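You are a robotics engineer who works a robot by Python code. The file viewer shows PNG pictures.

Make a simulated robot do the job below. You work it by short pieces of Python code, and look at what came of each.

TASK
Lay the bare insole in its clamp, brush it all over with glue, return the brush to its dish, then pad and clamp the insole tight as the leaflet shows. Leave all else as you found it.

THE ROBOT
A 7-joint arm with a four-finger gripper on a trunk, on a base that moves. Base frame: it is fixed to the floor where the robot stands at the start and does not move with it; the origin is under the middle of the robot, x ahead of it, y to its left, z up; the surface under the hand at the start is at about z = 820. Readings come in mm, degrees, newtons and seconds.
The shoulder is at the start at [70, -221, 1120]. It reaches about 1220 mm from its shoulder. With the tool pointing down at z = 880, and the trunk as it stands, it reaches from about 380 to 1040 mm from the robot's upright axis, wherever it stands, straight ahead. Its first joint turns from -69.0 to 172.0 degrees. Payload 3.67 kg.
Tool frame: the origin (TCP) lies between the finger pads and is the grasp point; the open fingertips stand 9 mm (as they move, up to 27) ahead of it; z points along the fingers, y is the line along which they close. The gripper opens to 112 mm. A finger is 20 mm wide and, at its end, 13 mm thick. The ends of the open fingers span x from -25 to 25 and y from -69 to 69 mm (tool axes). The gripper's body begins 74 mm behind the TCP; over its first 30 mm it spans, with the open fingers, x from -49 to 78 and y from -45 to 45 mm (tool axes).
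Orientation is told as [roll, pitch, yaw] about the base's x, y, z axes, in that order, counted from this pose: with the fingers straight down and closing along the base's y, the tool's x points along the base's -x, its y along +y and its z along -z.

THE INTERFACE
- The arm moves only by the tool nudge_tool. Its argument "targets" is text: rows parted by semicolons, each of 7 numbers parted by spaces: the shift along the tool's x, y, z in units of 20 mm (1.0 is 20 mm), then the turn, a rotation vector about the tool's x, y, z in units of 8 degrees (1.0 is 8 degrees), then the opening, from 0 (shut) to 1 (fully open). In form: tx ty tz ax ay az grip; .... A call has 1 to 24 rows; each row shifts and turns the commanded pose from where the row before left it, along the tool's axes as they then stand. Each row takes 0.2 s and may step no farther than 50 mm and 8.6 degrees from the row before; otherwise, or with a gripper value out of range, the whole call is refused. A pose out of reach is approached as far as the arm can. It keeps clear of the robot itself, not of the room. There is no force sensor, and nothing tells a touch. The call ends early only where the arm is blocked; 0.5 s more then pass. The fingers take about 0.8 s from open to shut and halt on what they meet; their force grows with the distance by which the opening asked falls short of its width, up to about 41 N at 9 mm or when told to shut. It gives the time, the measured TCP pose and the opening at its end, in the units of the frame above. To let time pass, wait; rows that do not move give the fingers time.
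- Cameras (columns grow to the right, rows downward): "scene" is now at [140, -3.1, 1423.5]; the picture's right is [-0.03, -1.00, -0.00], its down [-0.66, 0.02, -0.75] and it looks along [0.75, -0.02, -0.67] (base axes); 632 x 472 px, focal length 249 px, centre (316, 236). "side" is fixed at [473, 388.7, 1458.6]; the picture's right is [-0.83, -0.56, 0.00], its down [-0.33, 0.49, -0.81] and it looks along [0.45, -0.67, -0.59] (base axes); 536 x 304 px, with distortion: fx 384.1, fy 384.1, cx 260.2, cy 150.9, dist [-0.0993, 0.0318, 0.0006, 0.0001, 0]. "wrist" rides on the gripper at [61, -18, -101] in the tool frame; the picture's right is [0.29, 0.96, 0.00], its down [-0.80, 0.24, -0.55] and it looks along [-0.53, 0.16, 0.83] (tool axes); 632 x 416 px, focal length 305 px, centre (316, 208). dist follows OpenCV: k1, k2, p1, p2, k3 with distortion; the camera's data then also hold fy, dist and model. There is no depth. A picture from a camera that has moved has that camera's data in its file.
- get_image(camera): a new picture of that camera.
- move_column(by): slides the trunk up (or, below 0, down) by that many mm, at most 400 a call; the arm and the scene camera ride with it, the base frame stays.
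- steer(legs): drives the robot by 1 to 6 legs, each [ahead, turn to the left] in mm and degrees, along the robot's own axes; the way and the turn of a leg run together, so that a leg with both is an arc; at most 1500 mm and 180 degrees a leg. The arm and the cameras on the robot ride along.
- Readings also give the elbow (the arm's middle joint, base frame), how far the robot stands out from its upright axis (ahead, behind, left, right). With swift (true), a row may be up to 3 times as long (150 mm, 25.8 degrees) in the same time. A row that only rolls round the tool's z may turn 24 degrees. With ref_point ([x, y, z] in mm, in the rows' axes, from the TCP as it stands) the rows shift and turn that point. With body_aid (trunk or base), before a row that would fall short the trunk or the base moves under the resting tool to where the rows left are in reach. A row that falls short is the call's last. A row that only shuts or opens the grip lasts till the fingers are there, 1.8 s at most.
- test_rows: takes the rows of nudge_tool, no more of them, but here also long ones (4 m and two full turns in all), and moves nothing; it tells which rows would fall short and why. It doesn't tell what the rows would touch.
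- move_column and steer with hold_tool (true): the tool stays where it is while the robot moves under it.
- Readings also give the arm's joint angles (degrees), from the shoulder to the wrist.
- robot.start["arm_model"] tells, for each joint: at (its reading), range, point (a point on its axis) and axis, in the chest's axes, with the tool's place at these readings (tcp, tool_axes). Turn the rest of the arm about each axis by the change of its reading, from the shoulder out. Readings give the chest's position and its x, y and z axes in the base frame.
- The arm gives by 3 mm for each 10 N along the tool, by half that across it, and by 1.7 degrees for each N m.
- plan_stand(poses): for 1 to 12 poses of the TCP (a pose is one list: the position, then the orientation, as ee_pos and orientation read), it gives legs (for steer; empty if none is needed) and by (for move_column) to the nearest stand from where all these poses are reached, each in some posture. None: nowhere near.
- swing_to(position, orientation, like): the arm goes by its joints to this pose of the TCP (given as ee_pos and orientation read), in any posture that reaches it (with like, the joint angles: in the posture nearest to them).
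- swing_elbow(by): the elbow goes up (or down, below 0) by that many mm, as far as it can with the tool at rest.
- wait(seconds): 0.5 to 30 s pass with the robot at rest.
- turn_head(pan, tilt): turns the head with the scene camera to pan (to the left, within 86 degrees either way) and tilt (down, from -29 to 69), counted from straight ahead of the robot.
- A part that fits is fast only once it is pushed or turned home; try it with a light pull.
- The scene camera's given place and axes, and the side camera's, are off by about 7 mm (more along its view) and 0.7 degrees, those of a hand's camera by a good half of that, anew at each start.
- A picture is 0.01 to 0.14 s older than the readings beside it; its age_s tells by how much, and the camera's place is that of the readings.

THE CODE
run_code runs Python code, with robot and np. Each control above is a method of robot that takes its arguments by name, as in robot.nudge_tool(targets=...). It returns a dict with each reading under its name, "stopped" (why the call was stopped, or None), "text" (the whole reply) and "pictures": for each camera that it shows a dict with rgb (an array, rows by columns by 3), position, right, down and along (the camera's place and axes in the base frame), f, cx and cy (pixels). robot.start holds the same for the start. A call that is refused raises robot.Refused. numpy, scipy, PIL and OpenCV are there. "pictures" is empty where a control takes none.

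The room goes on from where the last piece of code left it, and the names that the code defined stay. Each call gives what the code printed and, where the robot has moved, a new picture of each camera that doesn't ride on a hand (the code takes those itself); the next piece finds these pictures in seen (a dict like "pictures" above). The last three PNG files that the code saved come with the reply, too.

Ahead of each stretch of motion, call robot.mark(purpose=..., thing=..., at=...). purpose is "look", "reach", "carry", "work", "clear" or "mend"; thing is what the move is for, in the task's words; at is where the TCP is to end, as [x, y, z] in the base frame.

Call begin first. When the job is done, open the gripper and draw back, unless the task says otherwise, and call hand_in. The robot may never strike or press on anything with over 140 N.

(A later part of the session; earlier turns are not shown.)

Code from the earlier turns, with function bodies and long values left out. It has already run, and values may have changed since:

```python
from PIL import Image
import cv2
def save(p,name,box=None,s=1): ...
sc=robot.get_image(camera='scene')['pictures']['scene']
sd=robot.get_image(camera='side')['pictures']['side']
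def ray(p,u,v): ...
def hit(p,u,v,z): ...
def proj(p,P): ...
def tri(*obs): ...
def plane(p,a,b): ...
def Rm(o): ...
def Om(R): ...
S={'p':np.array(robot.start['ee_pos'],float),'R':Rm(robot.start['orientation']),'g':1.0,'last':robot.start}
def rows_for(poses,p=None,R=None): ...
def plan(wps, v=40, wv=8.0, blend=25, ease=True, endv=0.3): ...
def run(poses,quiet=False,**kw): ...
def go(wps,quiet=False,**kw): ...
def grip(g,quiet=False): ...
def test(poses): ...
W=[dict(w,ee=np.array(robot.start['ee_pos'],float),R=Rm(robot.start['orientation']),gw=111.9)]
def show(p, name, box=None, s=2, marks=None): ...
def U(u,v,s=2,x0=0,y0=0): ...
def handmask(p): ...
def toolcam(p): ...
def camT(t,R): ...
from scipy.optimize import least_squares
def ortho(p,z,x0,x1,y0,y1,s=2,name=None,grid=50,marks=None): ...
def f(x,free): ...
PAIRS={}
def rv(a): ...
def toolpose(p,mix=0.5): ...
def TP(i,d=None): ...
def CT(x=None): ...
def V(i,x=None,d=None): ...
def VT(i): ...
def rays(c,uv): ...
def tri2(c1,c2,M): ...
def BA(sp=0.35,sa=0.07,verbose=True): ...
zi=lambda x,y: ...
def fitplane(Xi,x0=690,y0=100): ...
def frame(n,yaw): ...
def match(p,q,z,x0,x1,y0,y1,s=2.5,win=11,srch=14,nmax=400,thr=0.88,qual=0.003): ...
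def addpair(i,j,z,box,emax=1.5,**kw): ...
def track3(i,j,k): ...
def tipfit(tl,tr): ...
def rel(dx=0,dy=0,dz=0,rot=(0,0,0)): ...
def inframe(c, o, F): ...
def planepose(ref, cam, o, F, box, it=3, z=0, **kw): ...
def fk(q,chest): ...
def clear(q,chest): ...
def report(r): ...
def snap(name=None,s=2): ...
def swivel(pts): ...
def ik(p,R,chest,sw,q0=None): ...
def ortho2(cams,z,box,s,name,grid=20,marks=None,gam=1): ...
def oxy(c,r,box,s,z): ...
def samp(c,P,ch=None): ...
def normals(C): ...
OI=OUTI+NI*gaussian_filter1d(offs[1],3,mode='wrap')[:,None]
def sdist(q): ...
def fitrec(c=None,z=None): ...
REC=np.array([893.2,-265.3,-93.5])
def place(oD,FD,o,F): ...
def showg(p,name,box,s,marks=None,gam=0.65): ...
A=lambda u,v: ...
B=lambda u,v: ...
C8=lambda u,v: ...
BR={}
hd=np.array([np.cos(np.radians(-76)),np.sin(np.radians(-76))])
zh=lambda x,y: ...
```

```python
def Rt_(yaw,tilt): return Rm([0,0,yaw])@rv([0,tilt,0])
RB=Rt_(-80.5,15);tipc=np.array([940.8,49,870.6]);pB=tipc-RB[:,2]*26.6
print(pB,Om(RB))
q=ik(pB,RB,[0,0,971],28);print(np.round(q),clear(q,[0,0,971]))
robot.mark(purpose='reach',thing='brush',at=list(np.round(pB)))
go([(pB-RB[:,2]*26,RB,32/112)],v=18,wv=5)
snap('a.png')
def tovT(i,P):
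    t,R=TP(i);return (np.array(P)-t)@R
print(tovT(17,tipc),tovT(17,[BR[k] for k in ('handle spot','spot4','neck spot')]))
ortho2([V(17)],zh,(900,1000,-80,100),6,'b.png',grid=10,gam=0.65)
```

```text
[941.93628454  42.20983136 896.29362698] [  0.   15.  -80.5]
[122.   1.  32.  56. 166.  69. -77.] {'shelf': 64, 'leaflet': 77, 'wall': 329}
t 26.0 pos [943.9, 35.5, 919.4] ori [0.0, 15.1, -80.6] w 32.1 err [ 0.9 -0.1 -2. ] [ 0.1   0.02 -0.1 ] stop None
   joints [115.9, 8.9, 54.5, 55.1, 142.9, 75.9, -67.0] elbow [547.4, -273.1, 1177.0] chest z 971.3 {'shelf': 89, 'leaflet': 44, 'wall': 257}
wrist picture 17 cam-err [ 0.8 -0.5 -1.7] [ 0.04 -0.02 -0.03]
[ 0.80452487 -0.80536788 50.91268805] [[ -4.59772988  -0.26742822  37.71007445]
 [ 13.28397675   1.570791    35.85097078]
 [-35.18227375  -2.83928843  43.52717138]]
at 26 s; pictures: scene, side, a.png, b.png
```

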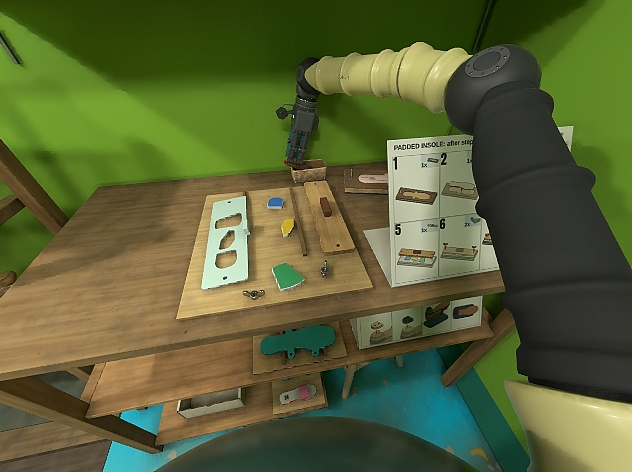

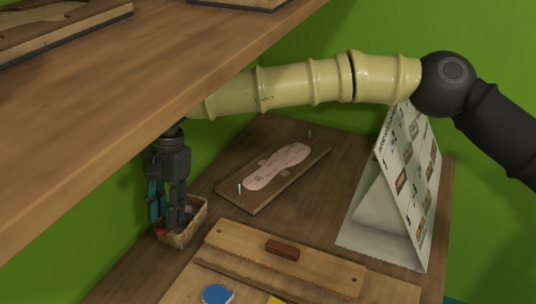

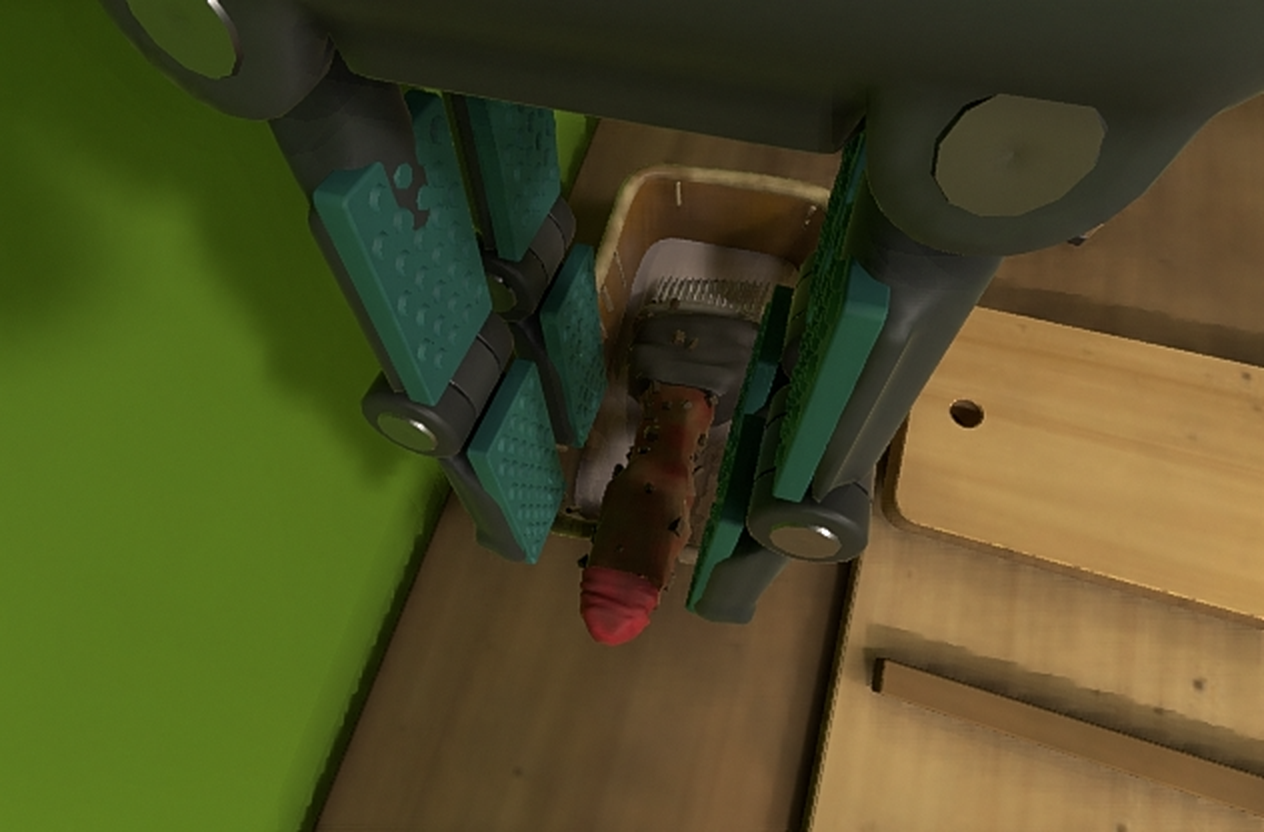

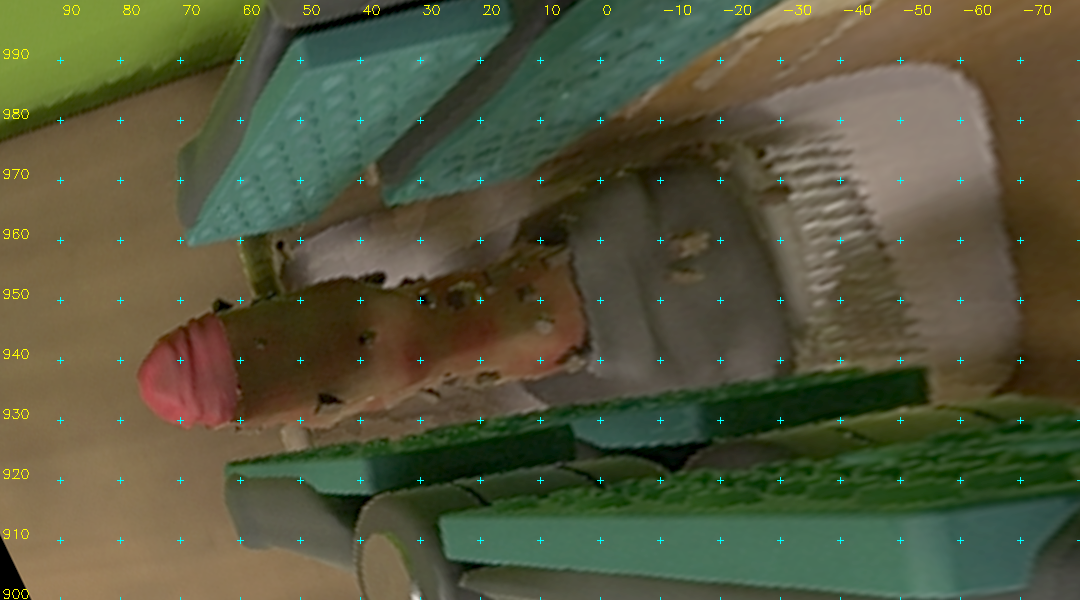

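```python
def clear(q,chest):
    pts,ax,tcp,TA=fk(q,np.array(chest));wr=pts[5]
    s=np.linspace(0,480,49);A=wr-np.outer(s,ax[4]);rad=np.interp(s,[0,50,100,250,380,480],[48,40,40,48,52,55])
    Ua=pts[3]+np.outer(np.linspace(0,1,20),pts[1]-pts[3]);A=np.r_[A,Ua];rad=np.r_[rad,np.full(20,65.)]
    u=(A[:,0]-677)*0.9895+(A[:,1])*0.144;dz=1322-A[:,2]
    ds=np.hypot(np.maximum(-u,0),np.maximum(np.maximum(dz,-dz-30),0))-rad
    a=np.array([610,-152,1082.]);b=np.array([672,-556,1082.]);t=np.clip((A-a)@(b-a)/((b-a)@(b-a)),0,1)
    dl=np.linalg.norm(A-a-np.outer(t,b-a),axis=1)-rad
    dw=((A[:,1]+540)*0.9895-(A[:,0]-1086)*0.144)-rad
    db=(1020-A[:,0])*0.9877-(A[:,1]-20)*0.156-rad
    return dict(shelf=round(ds.min()),leaflet=round(dl.min()),wall=round(dw.min()),back=round(db.min()))
def pred(p,R,cz=971,sw=32,q0=None):
    q=ik(np.array(p,float),R,[0,0,cz],sw,q0)
    while q[4]>143.5 and sw<110: sw+=2;q=ik(np.array(p,float),R,[0,0,cz],sw,q)
    return np.round(q).astype(int).tolist(),sw,clear(q,[0,0,cz])
L=S['last'];print('now',clear(L['joint angles'],L['chest position']),swivel(fk(L['joint angles'],np.array(L['chest position']))[0]),pred(S['p'],S['R']))
tipT=np.array([-117,0,37.])
for cz in (971,1030):
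    print('chest',cz,'grasp',pred(pB,RB,cz));print('lift',pred(pB+[0,10,60],RB,cz))
    for yaw,tilt,tp in ((-95,27,[870,-425,843]),(-95,27,[900,-220,843]),(-20,27,[925,-195,843]),(-20,27,[900,-410,843]),(-50,27,[900,-410,843]),(-50,27,[925,-195,843]),(-95,20,[870,-425,843]),(-170,27,[860,-195,843]),(-140,27,[860,-195,843])):
        R=Rt_(yaw,tilt);p=np.array(tp)-R@tipT;print(yaw,tilt,tp,np.round(p),pred(p,R,cz))
```

```text
now {'shelf': 92, 'leaflet': 56, 'wall': 264, 'back': 24} 51.62617684197429 ([116, 9, 55, 55, 142, 76, -67], 52, {'shelf': 93, 'leaflet': 55, 'wall': 262, 'back': 25})
chest 971 grasp ([115, 9, 55, 56, 142, 74, -66], 52, {'shelf': 106, 'leaflet': 42, 'wall': 262, 'back': 25})
lift ([117, 7, 56, 53, 143, 79, -66], 52, {'shelf': 75, 'leaflet': 70, 'wall': 279, 'back': 24})
-95 27 [870, -425, 843] [ 878. -338.  929.] ([124, 44, 49, 74, 143, 73, -71], 64, {'shelf': 135, 'leaflet': 25, 'wall': -14, 'back': 173})
-95 27 [900, -220, 843] [ 908. -133.  929.] ([119, 31, 56, 74, 142, 66, -59], 62, {'shelf': 116, 'leaflet': 38, 'wall': 77, 'back': 111})
-20 27 [925, -195, 843] [ 843. -165.  929.] ([118, 25, 55, 65, 143, 99, -130], 58, {'shelf': 108, 'leaflet': 43, 'wall': 127, 'back': 68})
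-20 27 [900, -410, 843] [ 818. -380.  929.] ([125, 35, 39, 66, 143, 101, -146], 52, {'shelf': 111, 'leaflet': 47, 'wall': 46, 'back': 126})
-50 27 [900, -410, 843] [ 844. -343.  929.] ([120, 40, 53, 67, 142, 95, -113], 64, {'shelf': 132, 'leaflet': 22, 'wall': 11, 'back': 131})
-50 27 [925, -195, 843] [ 869. -128.  929.] ([114, 28, 63, 66, 142, 89, -99], 66, {'shelf': 126, 'leaflet': 21, 'wall': 103, 'back': 73})
-95 20 [870, -425, 843] [ 878. -328.  918.] ([128, 40, 41, 75, 143, 71, -71], 56, {'shelf': 119, 'leaflet': 43, 'wall': 18, 'back': 164})
-170 27 [860, -195, 843] [ 946. -180.  929.] ([136, 19, 27, 84, 133, 39, 23], 32, {'shelf': 64, 'leaflet': 97, 'wall': 188, 'back': 157})
-140 27 [860, -195, 843] [ 927. -139.  929.] ([133, 24, 36, 83, 141, 42, -13], 42, {'shelf': 79, 'leaflet': 84, 'wall': 139, 'back': 155})
chest 1030 grasp ([112, 9, 52, 58, 142, 69, -67], 50, {'shelf': 76, 'leaflet': 75, 'wall': 263, 'back': 25})
lift ([114, 8, 55, 56, 142, 74, -66], 52, {'shelf': 49, 'leaflet': 97, 'wall': 270, 'back': 24})
-95 27 [870, -425, 843] [ 878. -338.  929.] ([121, 45, 47, 76, 143, 68, -73], 62, {'shelf': 120, 'leaflet': 43, 'wall': -18, 'back': 173})
-95 27 [900, -220, 843] [ 908. -133.  929.] ([117, 32, 54, 76, 142, 61, -60], 60, {'shelf': 95, 'leaflet': 62, 'wall': 75, 'back': 111})
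-20 27 [925, -195, 843] [ 843. -165.  929.] ([115, 25, 52, 67, 143, 94, -131], 56, {'shelf': 84, 'leaflet': 71, 'wall': 125, 'back': 68})
-20 27 [900, -410, 843] [ 818. -380.  929.] ([122, 36, 38, 68, 143, 96, -147], 50, {'shelf': 92, 'leaflet': 68, 'wall': 43, 'back': 126})
-50 27 [900, -410, 843] [ 844. -343.  929.] ([118, 40, 48, 69, 143, 89, -115], 60, {'shelf': 111, 'leaflet': 47, 'wall': 11, 'back': 131})
-50 27 [925, -195, 843] [ 869. -128.  929.] ([112, 28, 60, 68, 142, 85, -100], 64, {'shelf': 103, 'leaflet': 49, 'wall': 100, 'back': 73})
-95 20 [870, -425, 843] [ 878. -328.  918.] ([125, 40, 39, 77, 143, 66, -72], 54, {'shelf': 103, 'leaflet': 61, 'wall': 15, 'back': 164})
-170 27 [860, -195, 843] [ 946. -180.  929.] ([133, 19, 27, 86, 129, 34, 27], 32, {'shelf': 45, 'leaflet': 113, 'wall': 183, 'back': 157})
-140 27 [860, -195, 843] [ 927. -139.  929.] ([130, 24, 33, 85, 141, 37, -13], 40, {'shelf': 57, 'leaflet': 103, 'wall': 142, 'back': 155})
at 26 s; pictures: none, as the robot has not moved
```

```python
p,R=rel(0.6,-0.6,24.2)
go([(p,R,None)],v=14)
pB,RB=S['p'].copy(),S['R'].copy()
grip(0.0)
snap('a.png')
```

```text
t 26.8 pos [941.5, 43.2, 896.2] ori [0.0, 15.1, -80.7] w 32.1 err [ 0.2  1.  -2. ] [ 0.1   0.02 -0.2 ] stop None
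   joints [114.9, 8.9, 54.4, 56.5, 142.1, 73.9, -66.3] elbow [548.8, -271.5, 1168.6] chest z 971.3 {'shelf': 104, 'leaflet': 45, 'wall': 264, 'back': 26}
t 27.3 pos [941.7, 43.0, 896.0] ori [0.0, 15.1, -80.6] w 22.8 err [ 0.4  0.8 -2.2] [ 0.1   0.02 -0.1 ] stop None
   joints [114.9, 8.9, 54.4, 56.4, 142.1, 73.9, -66.3] elbow [548.8, -271.5, 1168.6] chest z 971.3 {'shelf': 104, 'leaflet': 45, 'wall': 264, 'back': 26}
wrist picture 18 cam-err [-0.   1.6 -1.6] [-0.01 -0.02 -0.14]
at 27 s; pictures: scene, side, a.png
```

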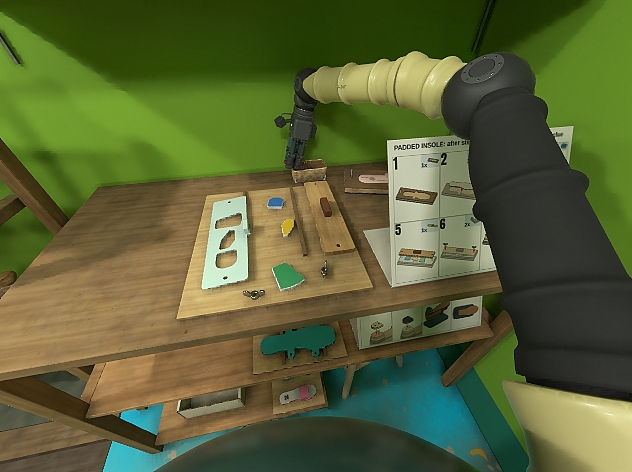

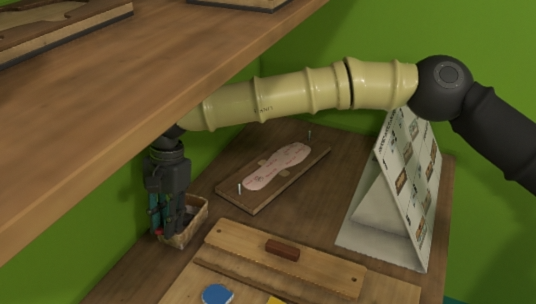

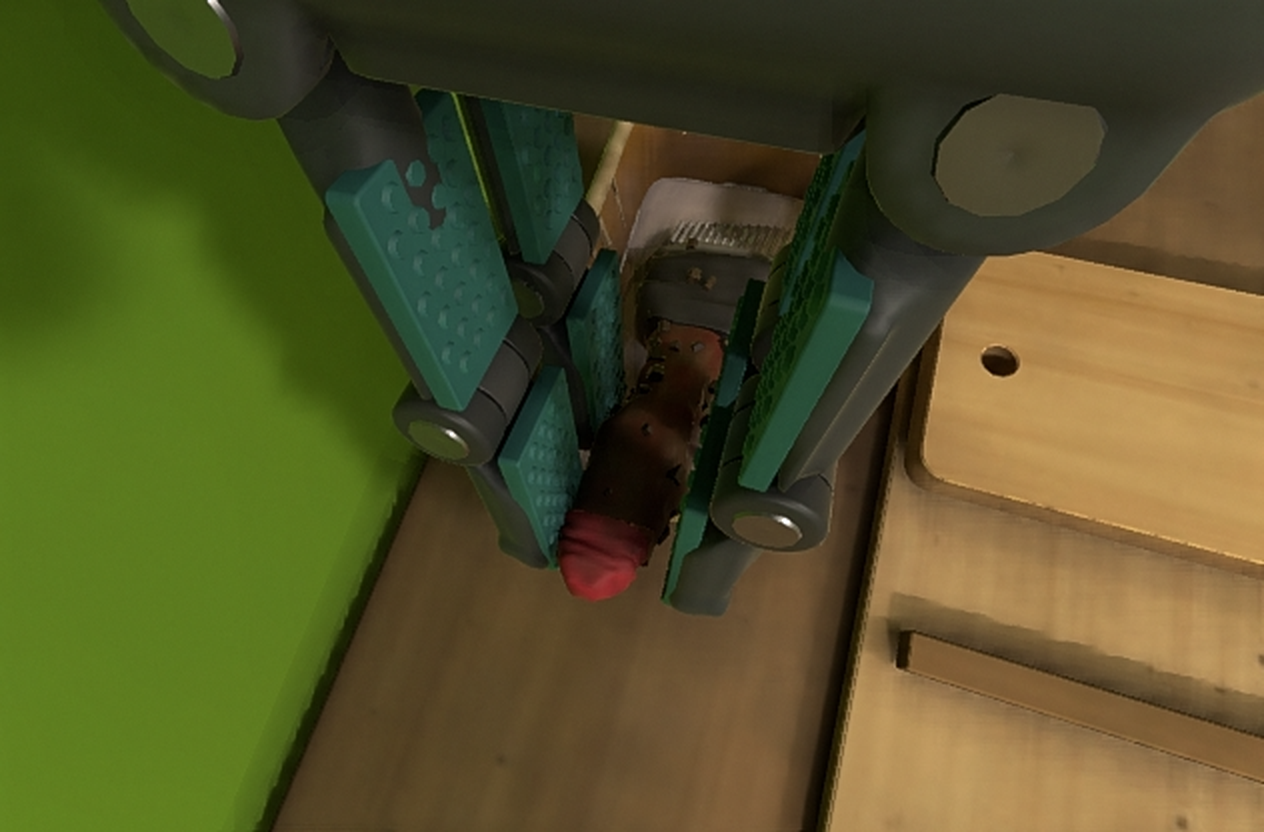

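```python
robot.mark(purpose='carry',thing='brush',at=[975,-190,950])
go([(pB+[-2,10,22],RB,None),(pB+[-3,12,62],RB,None)],v=20)
snap()
showg(W[19],'a.png',(270,60,430,320),5)
sd19=robot.get_image(camera='side')['pictures']['side'];sc19=robot.get_image(camera='scene')['pictures']['scene']
save(sd19,'b.png',(130,150,230,260),10);save(sc19,'c.png',(260,90,350,195),10)
```

```text
t 28.9 pos [938.8, 56.3, 957.5] ori [0.0, 15.1, -80.7] w 22.8 err [ 0.5  2.1 -2.7] [ 0.1   0.02 -0.2 ] stop None
   joints [117.2, 7.5, 56.5, 53.1, 142.8, 78.8, -65.6] elbow [540.4, -257.4, 1186.2] chest z 971.3 {'shelf': 72, 'leaflet': 73, 'wall': 277, 'back': 27}
wrist picture 19 cam-err [-0.8  0.9 -2.4] [ 0.06  0.07 -0.04]
at 29 s; pictures: scene, side, a.png, b.png, c.png
```

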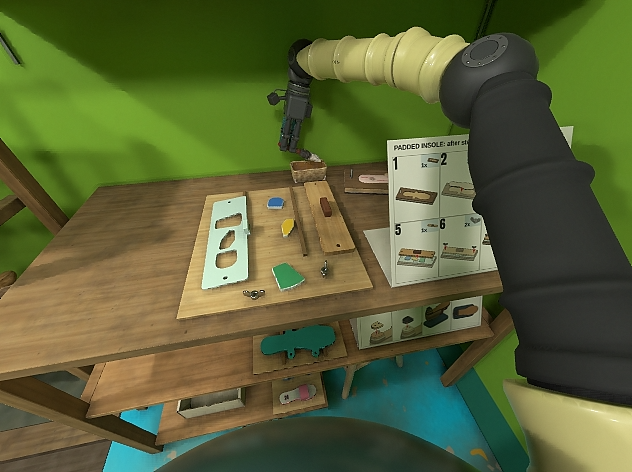

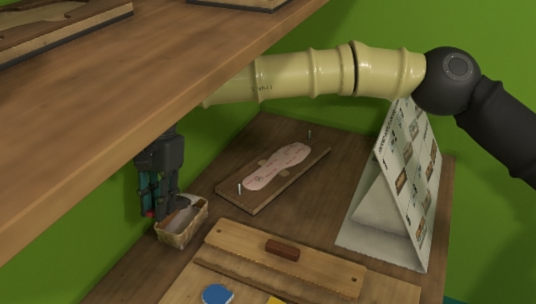

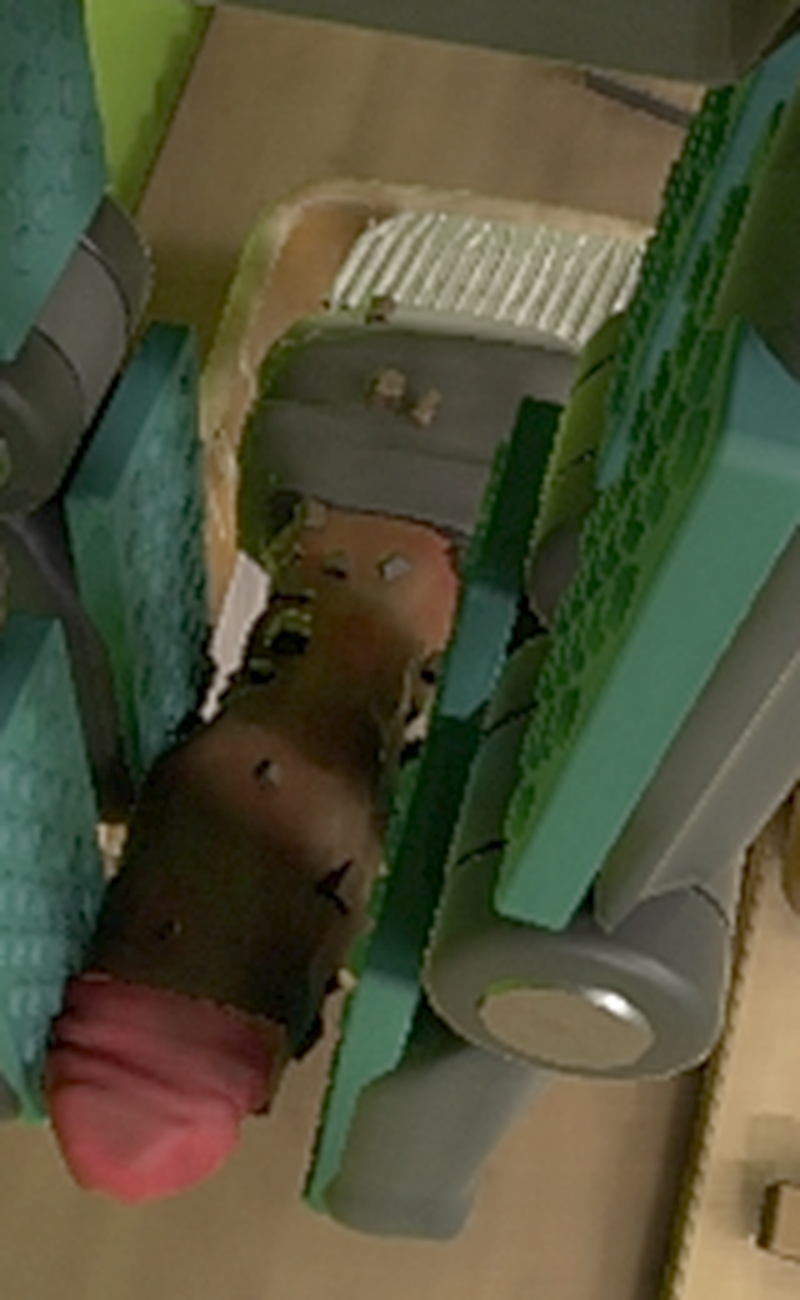

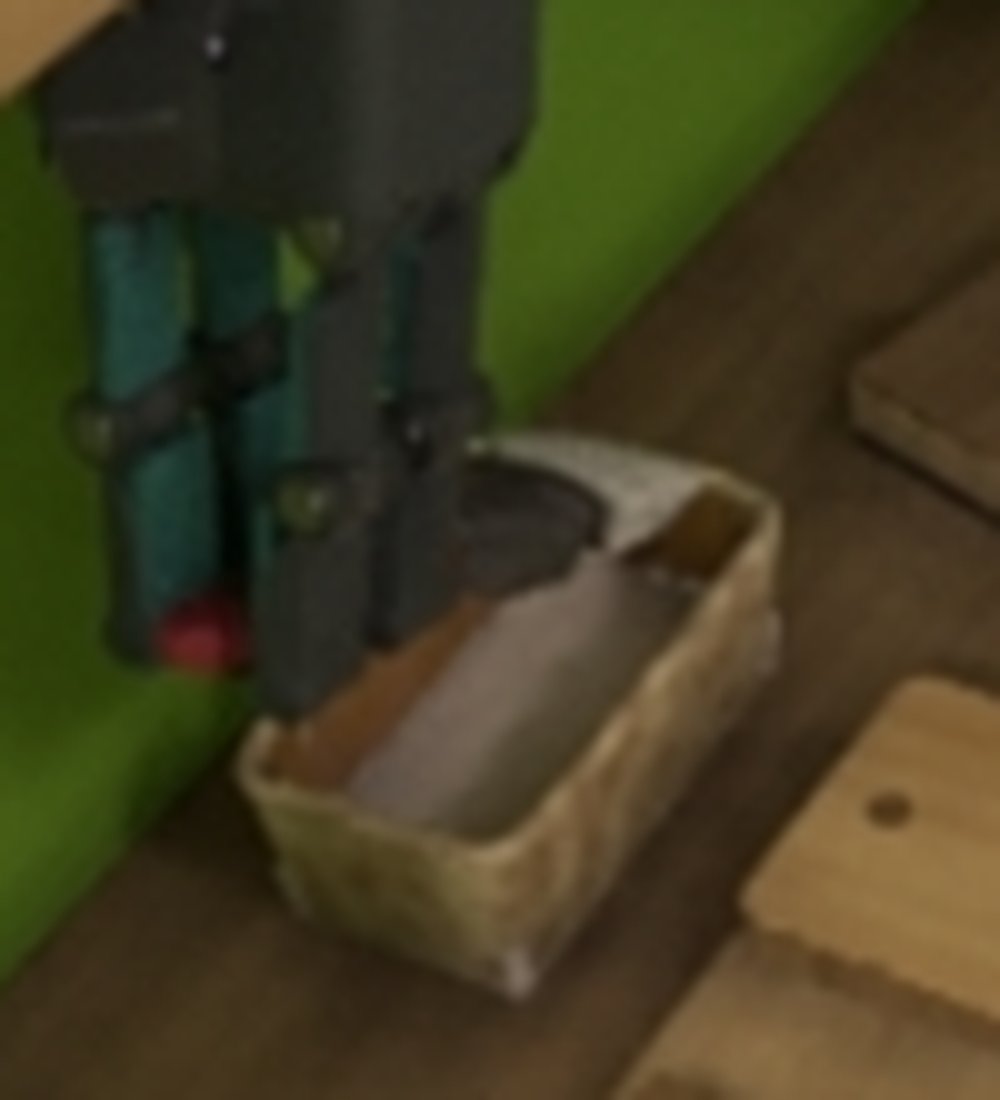

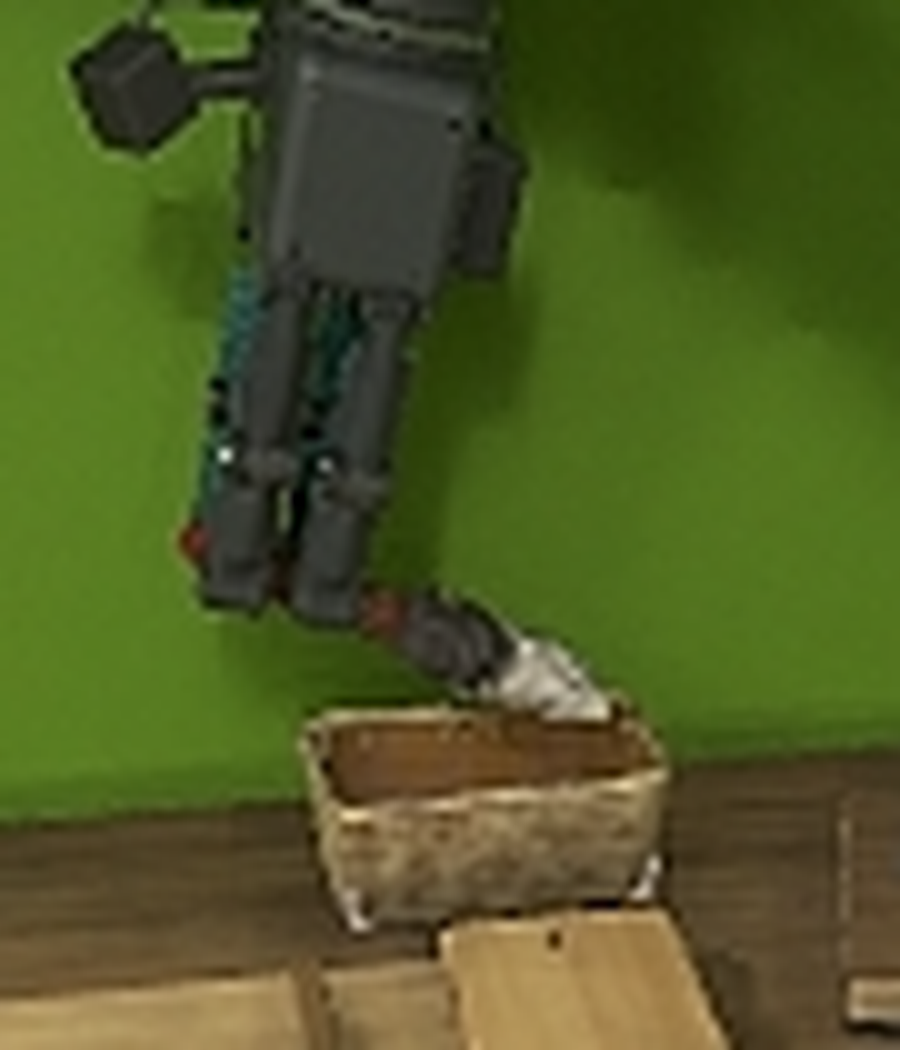

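```python
def T2(i,u,v): return (V(i),*U(u,v))
P3={}
P3['lidfar'],e=tri(T2(8,311,478),T2(15,818,561),T2(17,966,413),T2(18,1000,361),T2(3,1162,253));print(P3['lidfar'],e)
P3['lidnear']=hit(V(1),*U(884,605),842)
P3['studtop'],e=tri(T2(14,525,792),T2(15,804,242),T2(8,526,173));print(P3['studtop'],e)
P3['studbase']=np.r_[P3['studtop'][:2],843]
P3['cornerFL'],e=tri(T2(14,286,799),T2(15,644,289),T2(9,250,521),T2(16,728,190));print(P3['cornerFL'],e)
P3['foot']=hit(V(8),*U(1113,722),822)
P3['farbase']=hit(V(14),*U(773,152),843);print(P3['lidnear'],P3['foot'],P3['farbase'])
P3['dishfoot']=hit(V(16),*U(765,1280,8,265,100),821);print(P3['dishfoot'],hit(V(8),*U(220,1187,6,0,80),821))
P3['traycorner']=hit(V(0),913/2,155/2,826.5);P3['tplnear']=hit(V(1),*U(258,601),840);P3['tplfar']=hit(V(2),*U(512,264),839)
def adj(c,x):
    d=dict(c);R=rv(x[3:]);d['position']=np.array(c['position'])+x[:3]
    for k in('right','down','along'): d[k]=R@np.array(c[k])
    return d
def pnp(c,obs):
    P=np.array([P3[k] for k in obs]);uv=np.array(list(obs.values()))
    r=least_squares(lambda x:np.r_[((proj(adj(c,x),P)-uv)/.4).ravel(),x[:3]/7,x[3:]/.6],np.zeros(6),loss='soft_l1');print(np.round(r.x,2),np.round(r.fun[:-6]*.4,1));return r.x
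s5=lambda u,v:(130+u/5,100+v/5)
XSD=pnp(sd,dict(lidfar=s5(444,655),lidnear=s5(1120,897),studtop=s5(546,420),studbase=s5(548,469),cornerFL=s5(426,437),foot=s5(1022,720),farbase=s5(896,201),dishfoot=(140+505/12,180+830/12),traycorner=(1052/2.5,718/2.5)))
c5=lambda u,v:(190+u/5,180+v/5)
XSC=pnp(sc,dict(lidfar=c5(628,199),lidnear=c5(724,517),studtop=c5(788,134),studbase=c5(788,167),foot=c5(835,436),traycorner=c5(868,714),tplnear=c5(247,673),tplfar=c5(249,294),dishfoot=c5(538,186)))
SD=lambda p:adj(p,XSD);SC=lambda p:adj(p,XSC)
t,R=TP(19)
# bristle outline in tool frame
save(sc19,'a.png',(275,130,335,185),16)
for nm,a,b in (('tip R',(645,232),(700,482)),('tip L',(400,214),(560,432))):
    X,e=tri((V(19),*U(*a,5,270,60)),(SD(sd19),130+b[0]/10,150+b[1]/10));print(nm,np.round(tovT(19,X),1),e)
def scT(u,v,yt):
    o,d=ray(SC(sc19),260+u/10,90+v/10);o=tovT(19,o);d=d@R;return np.round(o+d*(yt-o[1])/d[1],1)
print('scene tip near corner',scT(610,715,-17),'far corner',scT(585,672,17),'handle end',scT(182,542,0),'fingertips',scT(203,600,-20),scT(357,628,-20),'ferrule',scT(515,640,15),scT(470,700,-15))
print(tovT(18,[BR[k] for k in ('handle spot','spot4','neck spot','ferrule spot1','ferrule dark spot','bristle L')]))
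ortho(VT(19),lambda x,y:20-0.14*x,-135,40,-40,40,6,'b.png',grid=10);
```

```text
[867.64367373 -29.8134888  841.14415974] [0.2, 0.3, 0.6, 0.4, 0.5]
[ 901.31066667 -152.35643123  873.57364432] [0.2, 0.4, 0.6]
[ 966.64036056 -137.55955302  839.36319947] [0.5, 0.3, 0.7, 0.2]
[575.45464779 -74.5980179  842.        ] [ 651.13748551 -149.53860359  822.        ] [ 870.69835967 -443.52844653  843.        ]
[912.88799487  40.35549161 821.        ] [913.53163367  40.90787741 821.        ]
[-0.63 -0.07  1.36 -0.11 -0.55  0.11] [-0.   0.2 -0.1  0.1  0.3 -0.7  0.4 -0.7 -0.1  0.2 -0.7  0.3 -0.3  0.
  0.1  0.   0.3 -0.1]
[ 4.3  -5.94 -3.06  0.25  0.65 -0.4 ] [ 0.1  0.3 -0.   0.1  0.5  0.1 -0.2 -0.  -0.9 -0.2  0.3  0.   0.  -0.1
 -0.  -0.1 -0.2  0.1]
tip R [-123.   -20.4   41.5] [1.4, 1.4]
tip L [-115.4   12.6   37.9] [0.5, 0.5]
scene tip near corner [-119.7  -17.    40.2] far corner [-118.1   17.    40.5] handle end [29.1  0.  13.9] fingertips [ 22.6 -20.   23.5] [-27.6 -20.   24. ] ferrule [-90.1  15.   32.7] [-71.3 -15.   43.9]
[[  -6.67001671    0.75550555   13.08970966]
 [  11.21264211    2.57687199   11.22319254]
 [ -37.25449483   -1.78802684   18.91959361]
 [ -61.71884795    6.69446961   19.2387246 ]
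 [ -79.62034248   12.63889403   24.94516609]
 [-101.17592719   22.92891111   35.3768586 ]]
at 29 s; pictures: a.png, b.png
```

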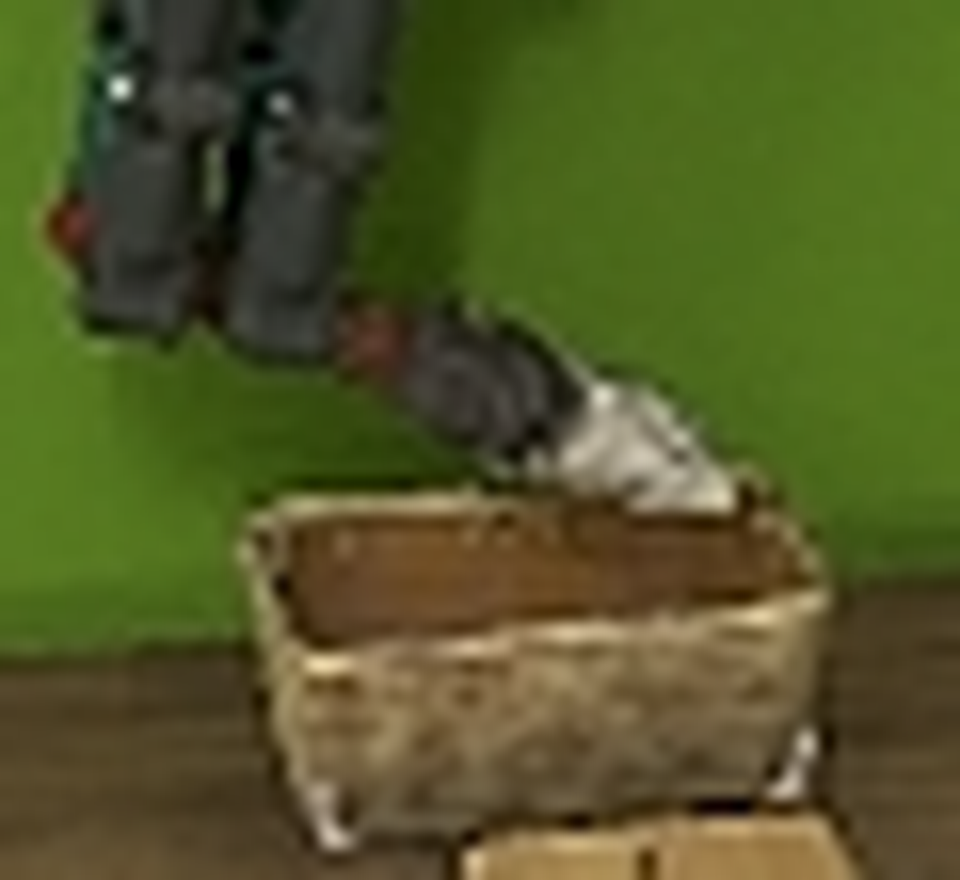

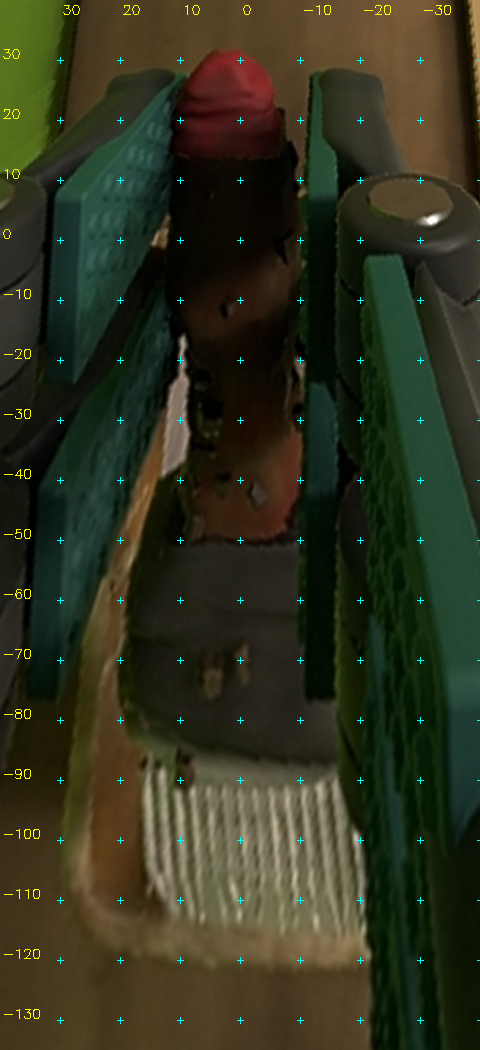

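```python
tipT=np.array([-118,-3,43.5])
def tp(x,y,z,yaw,tilt):
    R=Rt_(yaw,tilt);return np.array([x,y,z],float)-R@tipT,R
print('tip now',S['p']+S['R']@tipT)
for a in ((955,-45,889,-80.5,15),(945,-110,888,-120,22),(935,-170,885,-160,32),(915,-196,862,-186,40),(925,-196,843,-186,40),(865,-196,843,-186,40),(838,-350,843,-186,40),(850,-405,843,-186,40),(905,-405,843,-186,40),(850,-405,843,-186,33),(865,-196,843,-186,33)):
    p,R=tp(*a);print(a,np.round(p),pred(p,R,971,40))
```

```text
tip now [952.3206858  -47.58408541 887.62916413]
(955, -45, 889, -80.5, 15) [941.  57. 962.] ([117, 7, 56, 52, 143, 79, -66], 52, {'shelf': 72, 'leaflet': 71, 'wall': 282, 'back': 24})
(945, -110, 888, -120, 22) [994. -31. 973.] ([120, 14, 51, 57, 143, 65, -33], 50, {'shelf': 62, 'leaflet': 86, 'wall': 220, 'back': 38})
(935, -170, 885, -160, 32) [1008. -146.  984.] ([131, 19, 36, 72, 135, 43, 9], 40, {'shelf': 43, 'leaflet': 116, 'wall': 178, 'back': 105})
(915, -196, 862, -186, 40) [ 977. -206.  971.] ([135, 23, 34, 85, 101, 41, 60], 40, {'shelf': 69, 'leaflet': 96, 'wall': 152, 'back': 167})
(925, -196, 843, -186, 40) [ 987. -206.  952.] ([133, 23, 34, 84, 99, 40, 61], 40, {'shelf': 78, 'leaflet': 84, 'wall': 152, 'back': 158})
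(865, -196, 843, -186, 40) [ 927. -206.  952.] ([138, 25, 33, 95, 94, 40, 69], 40, {'shelf': 93, 'leaflet': 73, 'wall': 137, 'back': 217})
(838, -350, 843, -186, 40) [ 900. -360.  952.] ([146, 34, 21, 97, 99, 33, 56], 40, {'shelf': 122, 'leaflet': 50, 'wall': 70, 'back': 268})
(850, -405, 843, -186, 40) [ 912. -415.  952.] ([146, 36, 18, 94, 105, 31, 47], 40, {'shelf': 123, 'leaflet': 49, 'wall': 54, 'back': 264})
(905, -405, 843, -186, 40) [ 967. -415.  952.] ([139, 34, 22, 84, 110, 32, 40], 40, {'shelf': 106, 'leaflet': 62, 'wall': 64, 'back': 210})
(850, -405, 843, -186, 33) [ 925. -416.  944.] ([142, 34, 20, 88, 117, 37, 35], 40, {'shelf': 107, 'leaflet': 64, 'wall': 60, 'back': 231})
(865, -196, 843, -186, 33) [ 940. -207.  944.] ([136, 24, 33, 89, 107, 43, 56], 40, {'shelf': 79, 'leaflet': 85, 'wall': 144, 'back': 183})
at 29 s; pictures: none, as the robot has not moved
```

```python
def gotip(lst,**kw): return go([(*tp(*a),None) for a in lst],**kw)
gotip([(945,-110,890,-120,22),(930,-175,888,-160,32),(890,-198,872,-186,40),(880,-198,852,-186,40)],v=36,wv=7.5)
snap('a.png')
def side(name,box=(205,120,345,220),s=9,gam=.7,marks=None):
    p=robot.get_image(camera='side')['pictures']['side'];save(p,name,box,s);im=np.array(Image.open(name));im=(255*(im/255.)**gam).astype(np.uint8)
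    if marks is not None:
        for u,v in proj(SD(p),marks): cv2.circle(im,(int((u-box[0])*s),int((v-box[1])*s)),2,(255,0,255),-1)
    Image.fromarray(im).save(name);return p
t,R=TP(20);tips=np.array([t+R@(tipT+[0,y,0]) for y in (-19,0,19)]);print(tips)
side('b.png',marks=tips)
save(robot.get_image(camera='scene')['pictures']['scene'],'c.png',(335,130,405,200),14)
```

```text
t 32.7 pos [941.9, -207.9, 958.8] ori [-0.2, 40.1, 173.8] w 22.8 err [ 0.1 -0.4 -2.4] [ 0.14 -0.12 -0.07] stop None
   joints [145.3, 6.4, 10.0, 92.1, 129.8, 19.9, 49.5] elbow [393.8, -275.1, 1373.8] chest z 971.9 {'shelf': 57, 'leaflet': 103, 'wall': 299, 'back': 202}
wrist picture 20 cam-err [ 0.9  1.2 -2.1] [ 0.11 -0.1  -0.2 ]
[[ 882.75863791 -178.311702    849.69679392]
 [ 880.72812818 -197.20283651  849.65132918]
 [ 878.69761845 -216.09397103  849.60586445]]
at 33 s; pictures: scene, side, a.png, b.png, c.png
```

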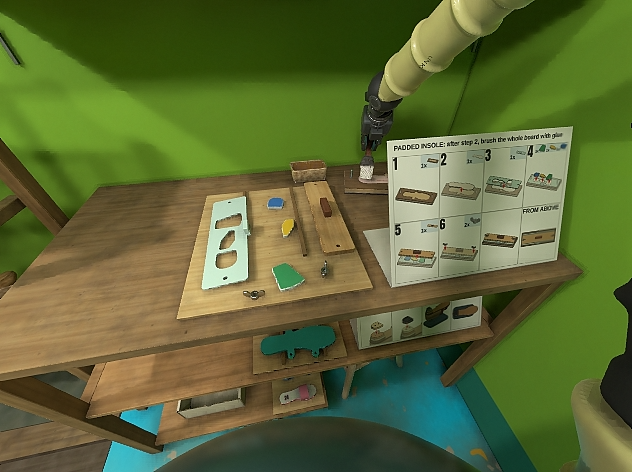

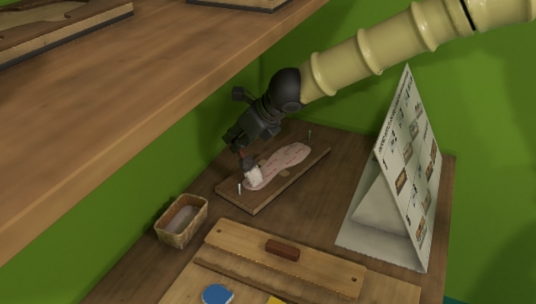

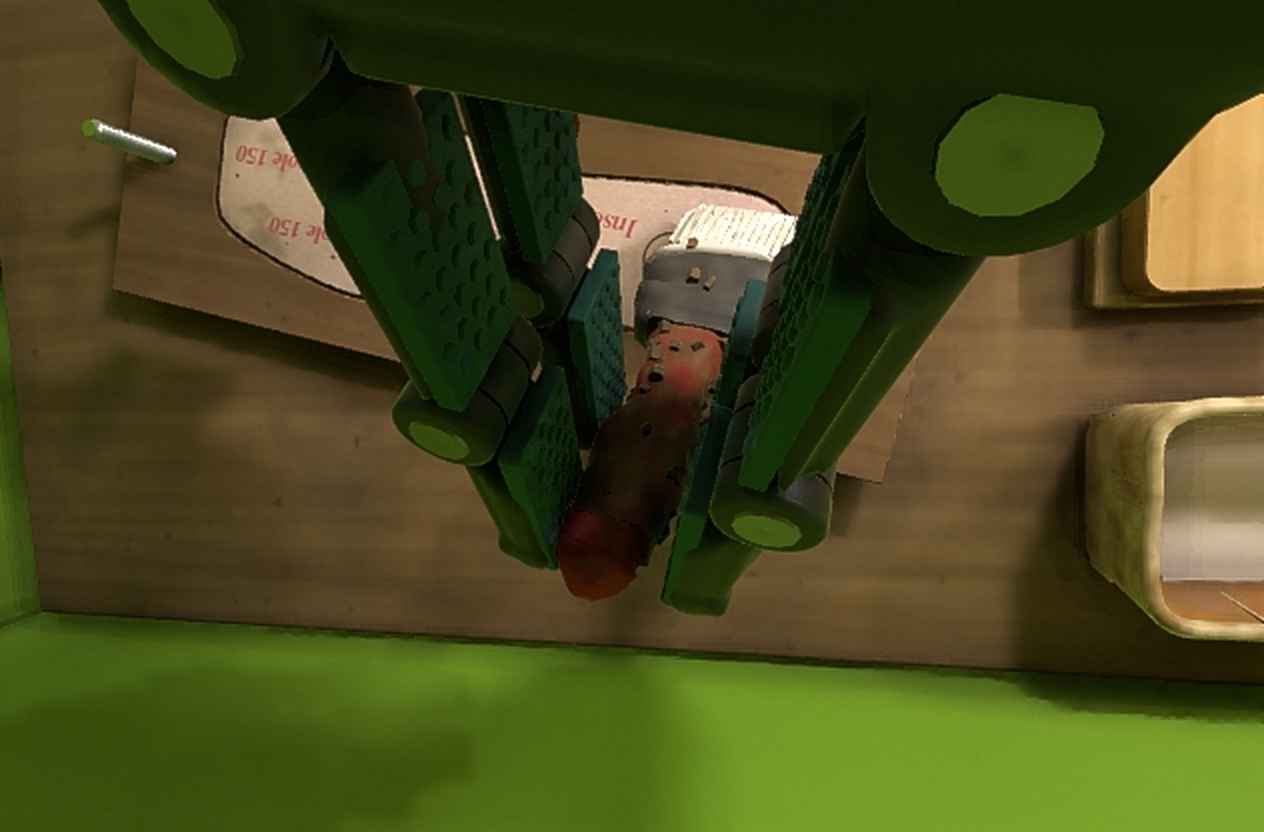

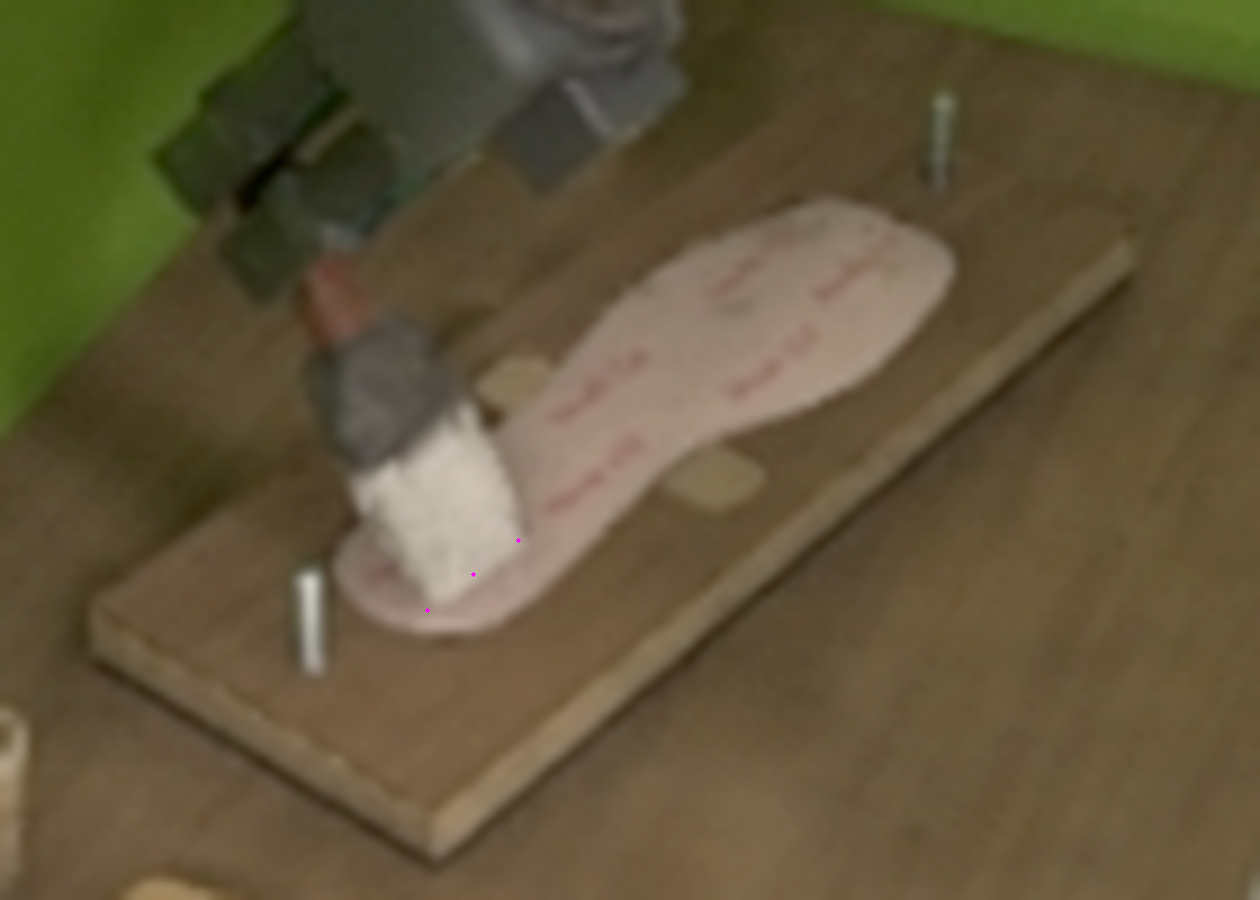

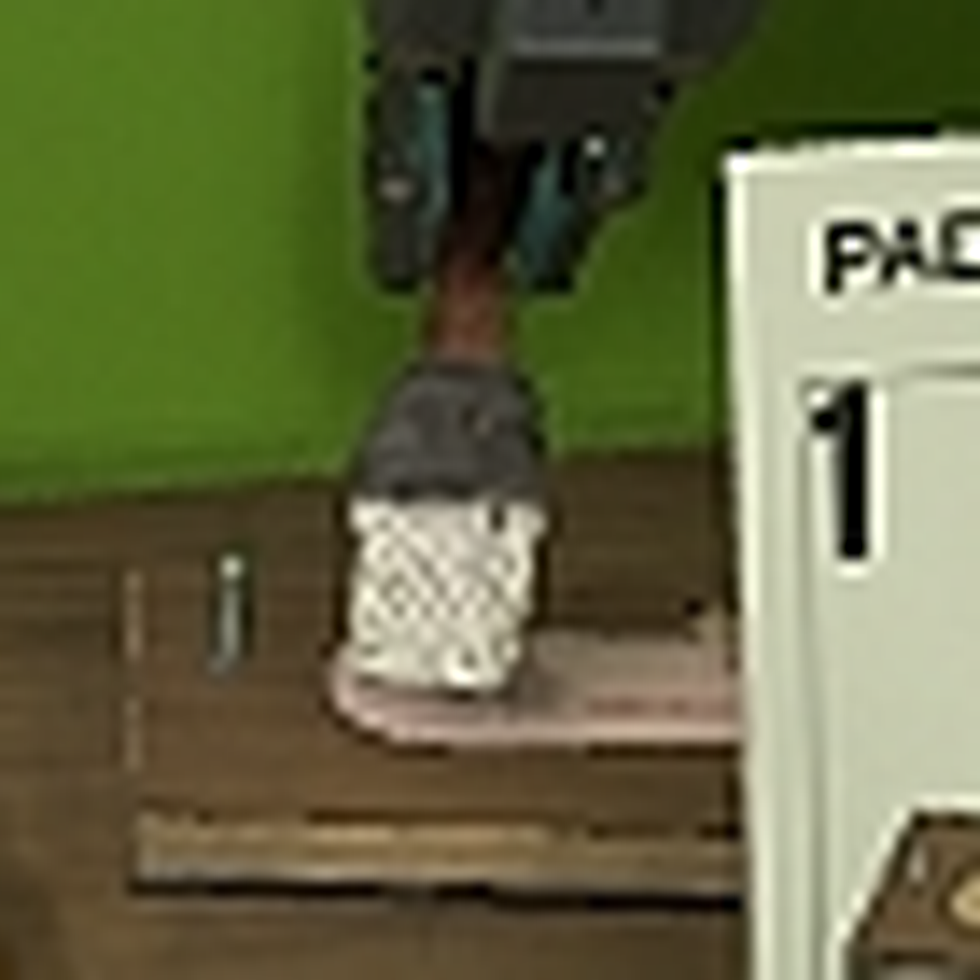

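```python
robot.mark(purpose='work',thing='insole',at=[985,-208,953])
FR=rv([0,0,REC[2]])
def ins(a,b,z): 
    q=np.array([REC[0],REC[1],0])+FR@np.array([a,b,0.]);return (q[0],q[1],z,-185,40)
def span(a,hw=15):
    k=OI[abs(OI[:,0]-a)<hw];return k[:,1].min(),k[:,1].max()
for a in np.linspace(-73,144,8): print(round(a),np.round(span(a),1))
ZB=844.2
gotip([ins(-73,-27,849),ins(-73,-26,ZB)],v=9)
snap()
gotip([ins(-73,28,ZB)],v=16)
snap('a.png')
side('b.png')
save(robot.get_image(camera='scene')['pictures']['scene'],'c.png',(335,130,405,200),14)
```

```text
-73 [-28.3  28.6]
-42 [-28.5  28.4]
-11 [-27.1  25.8]
20 [-29.5  27.3]
51 [-43.1  32.5]
82 [-47.6  33.2]
113 [-47.5  31.4]
144 [-44.4  23.1]
t 33.5 pos [931.3, -198.8, 952.5] ori [-0.1, 39.9, 175.1] w 22.8 err [-2.3  0.5 -0.9] [0.09 0.09 0.16] stop None
   joints [145.7, 6.1, 10.1, 93.8, 129.3, 18.8, 49.9] elbow [391.4, -270.6, 1378.9] chest z 971.9 {'shelf': 63, 'leaflet': 96, 'wall': 302, 'back': 210}
wrist picture 21 cam-err [-2.6  1.4 -1.6] [0.08 0.13 0.06]
t 35.1 pos [986.4, -201.6, 951.4] ori [-0.1, 39.9, 175.0] w 22.8 err [-1.1  1.  -2. ] [0.09 0.09 0.06] stop None
   joints [140.1, 8.5, 13.8, 84.6, 129.3, 23.8, 46.0] elbow [430.5, -286.7, 1345.6] chest z 971.9 {'shelf': 49, 'leaflet': 110, 'wall': 278, 'back': 158}
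wrist picture 22 cam-err [-3.1  0.9 -2.1] [0.15 0.26 0.11]
at 35 s; pictures: scene, side, a.png, b.png, c.png
```

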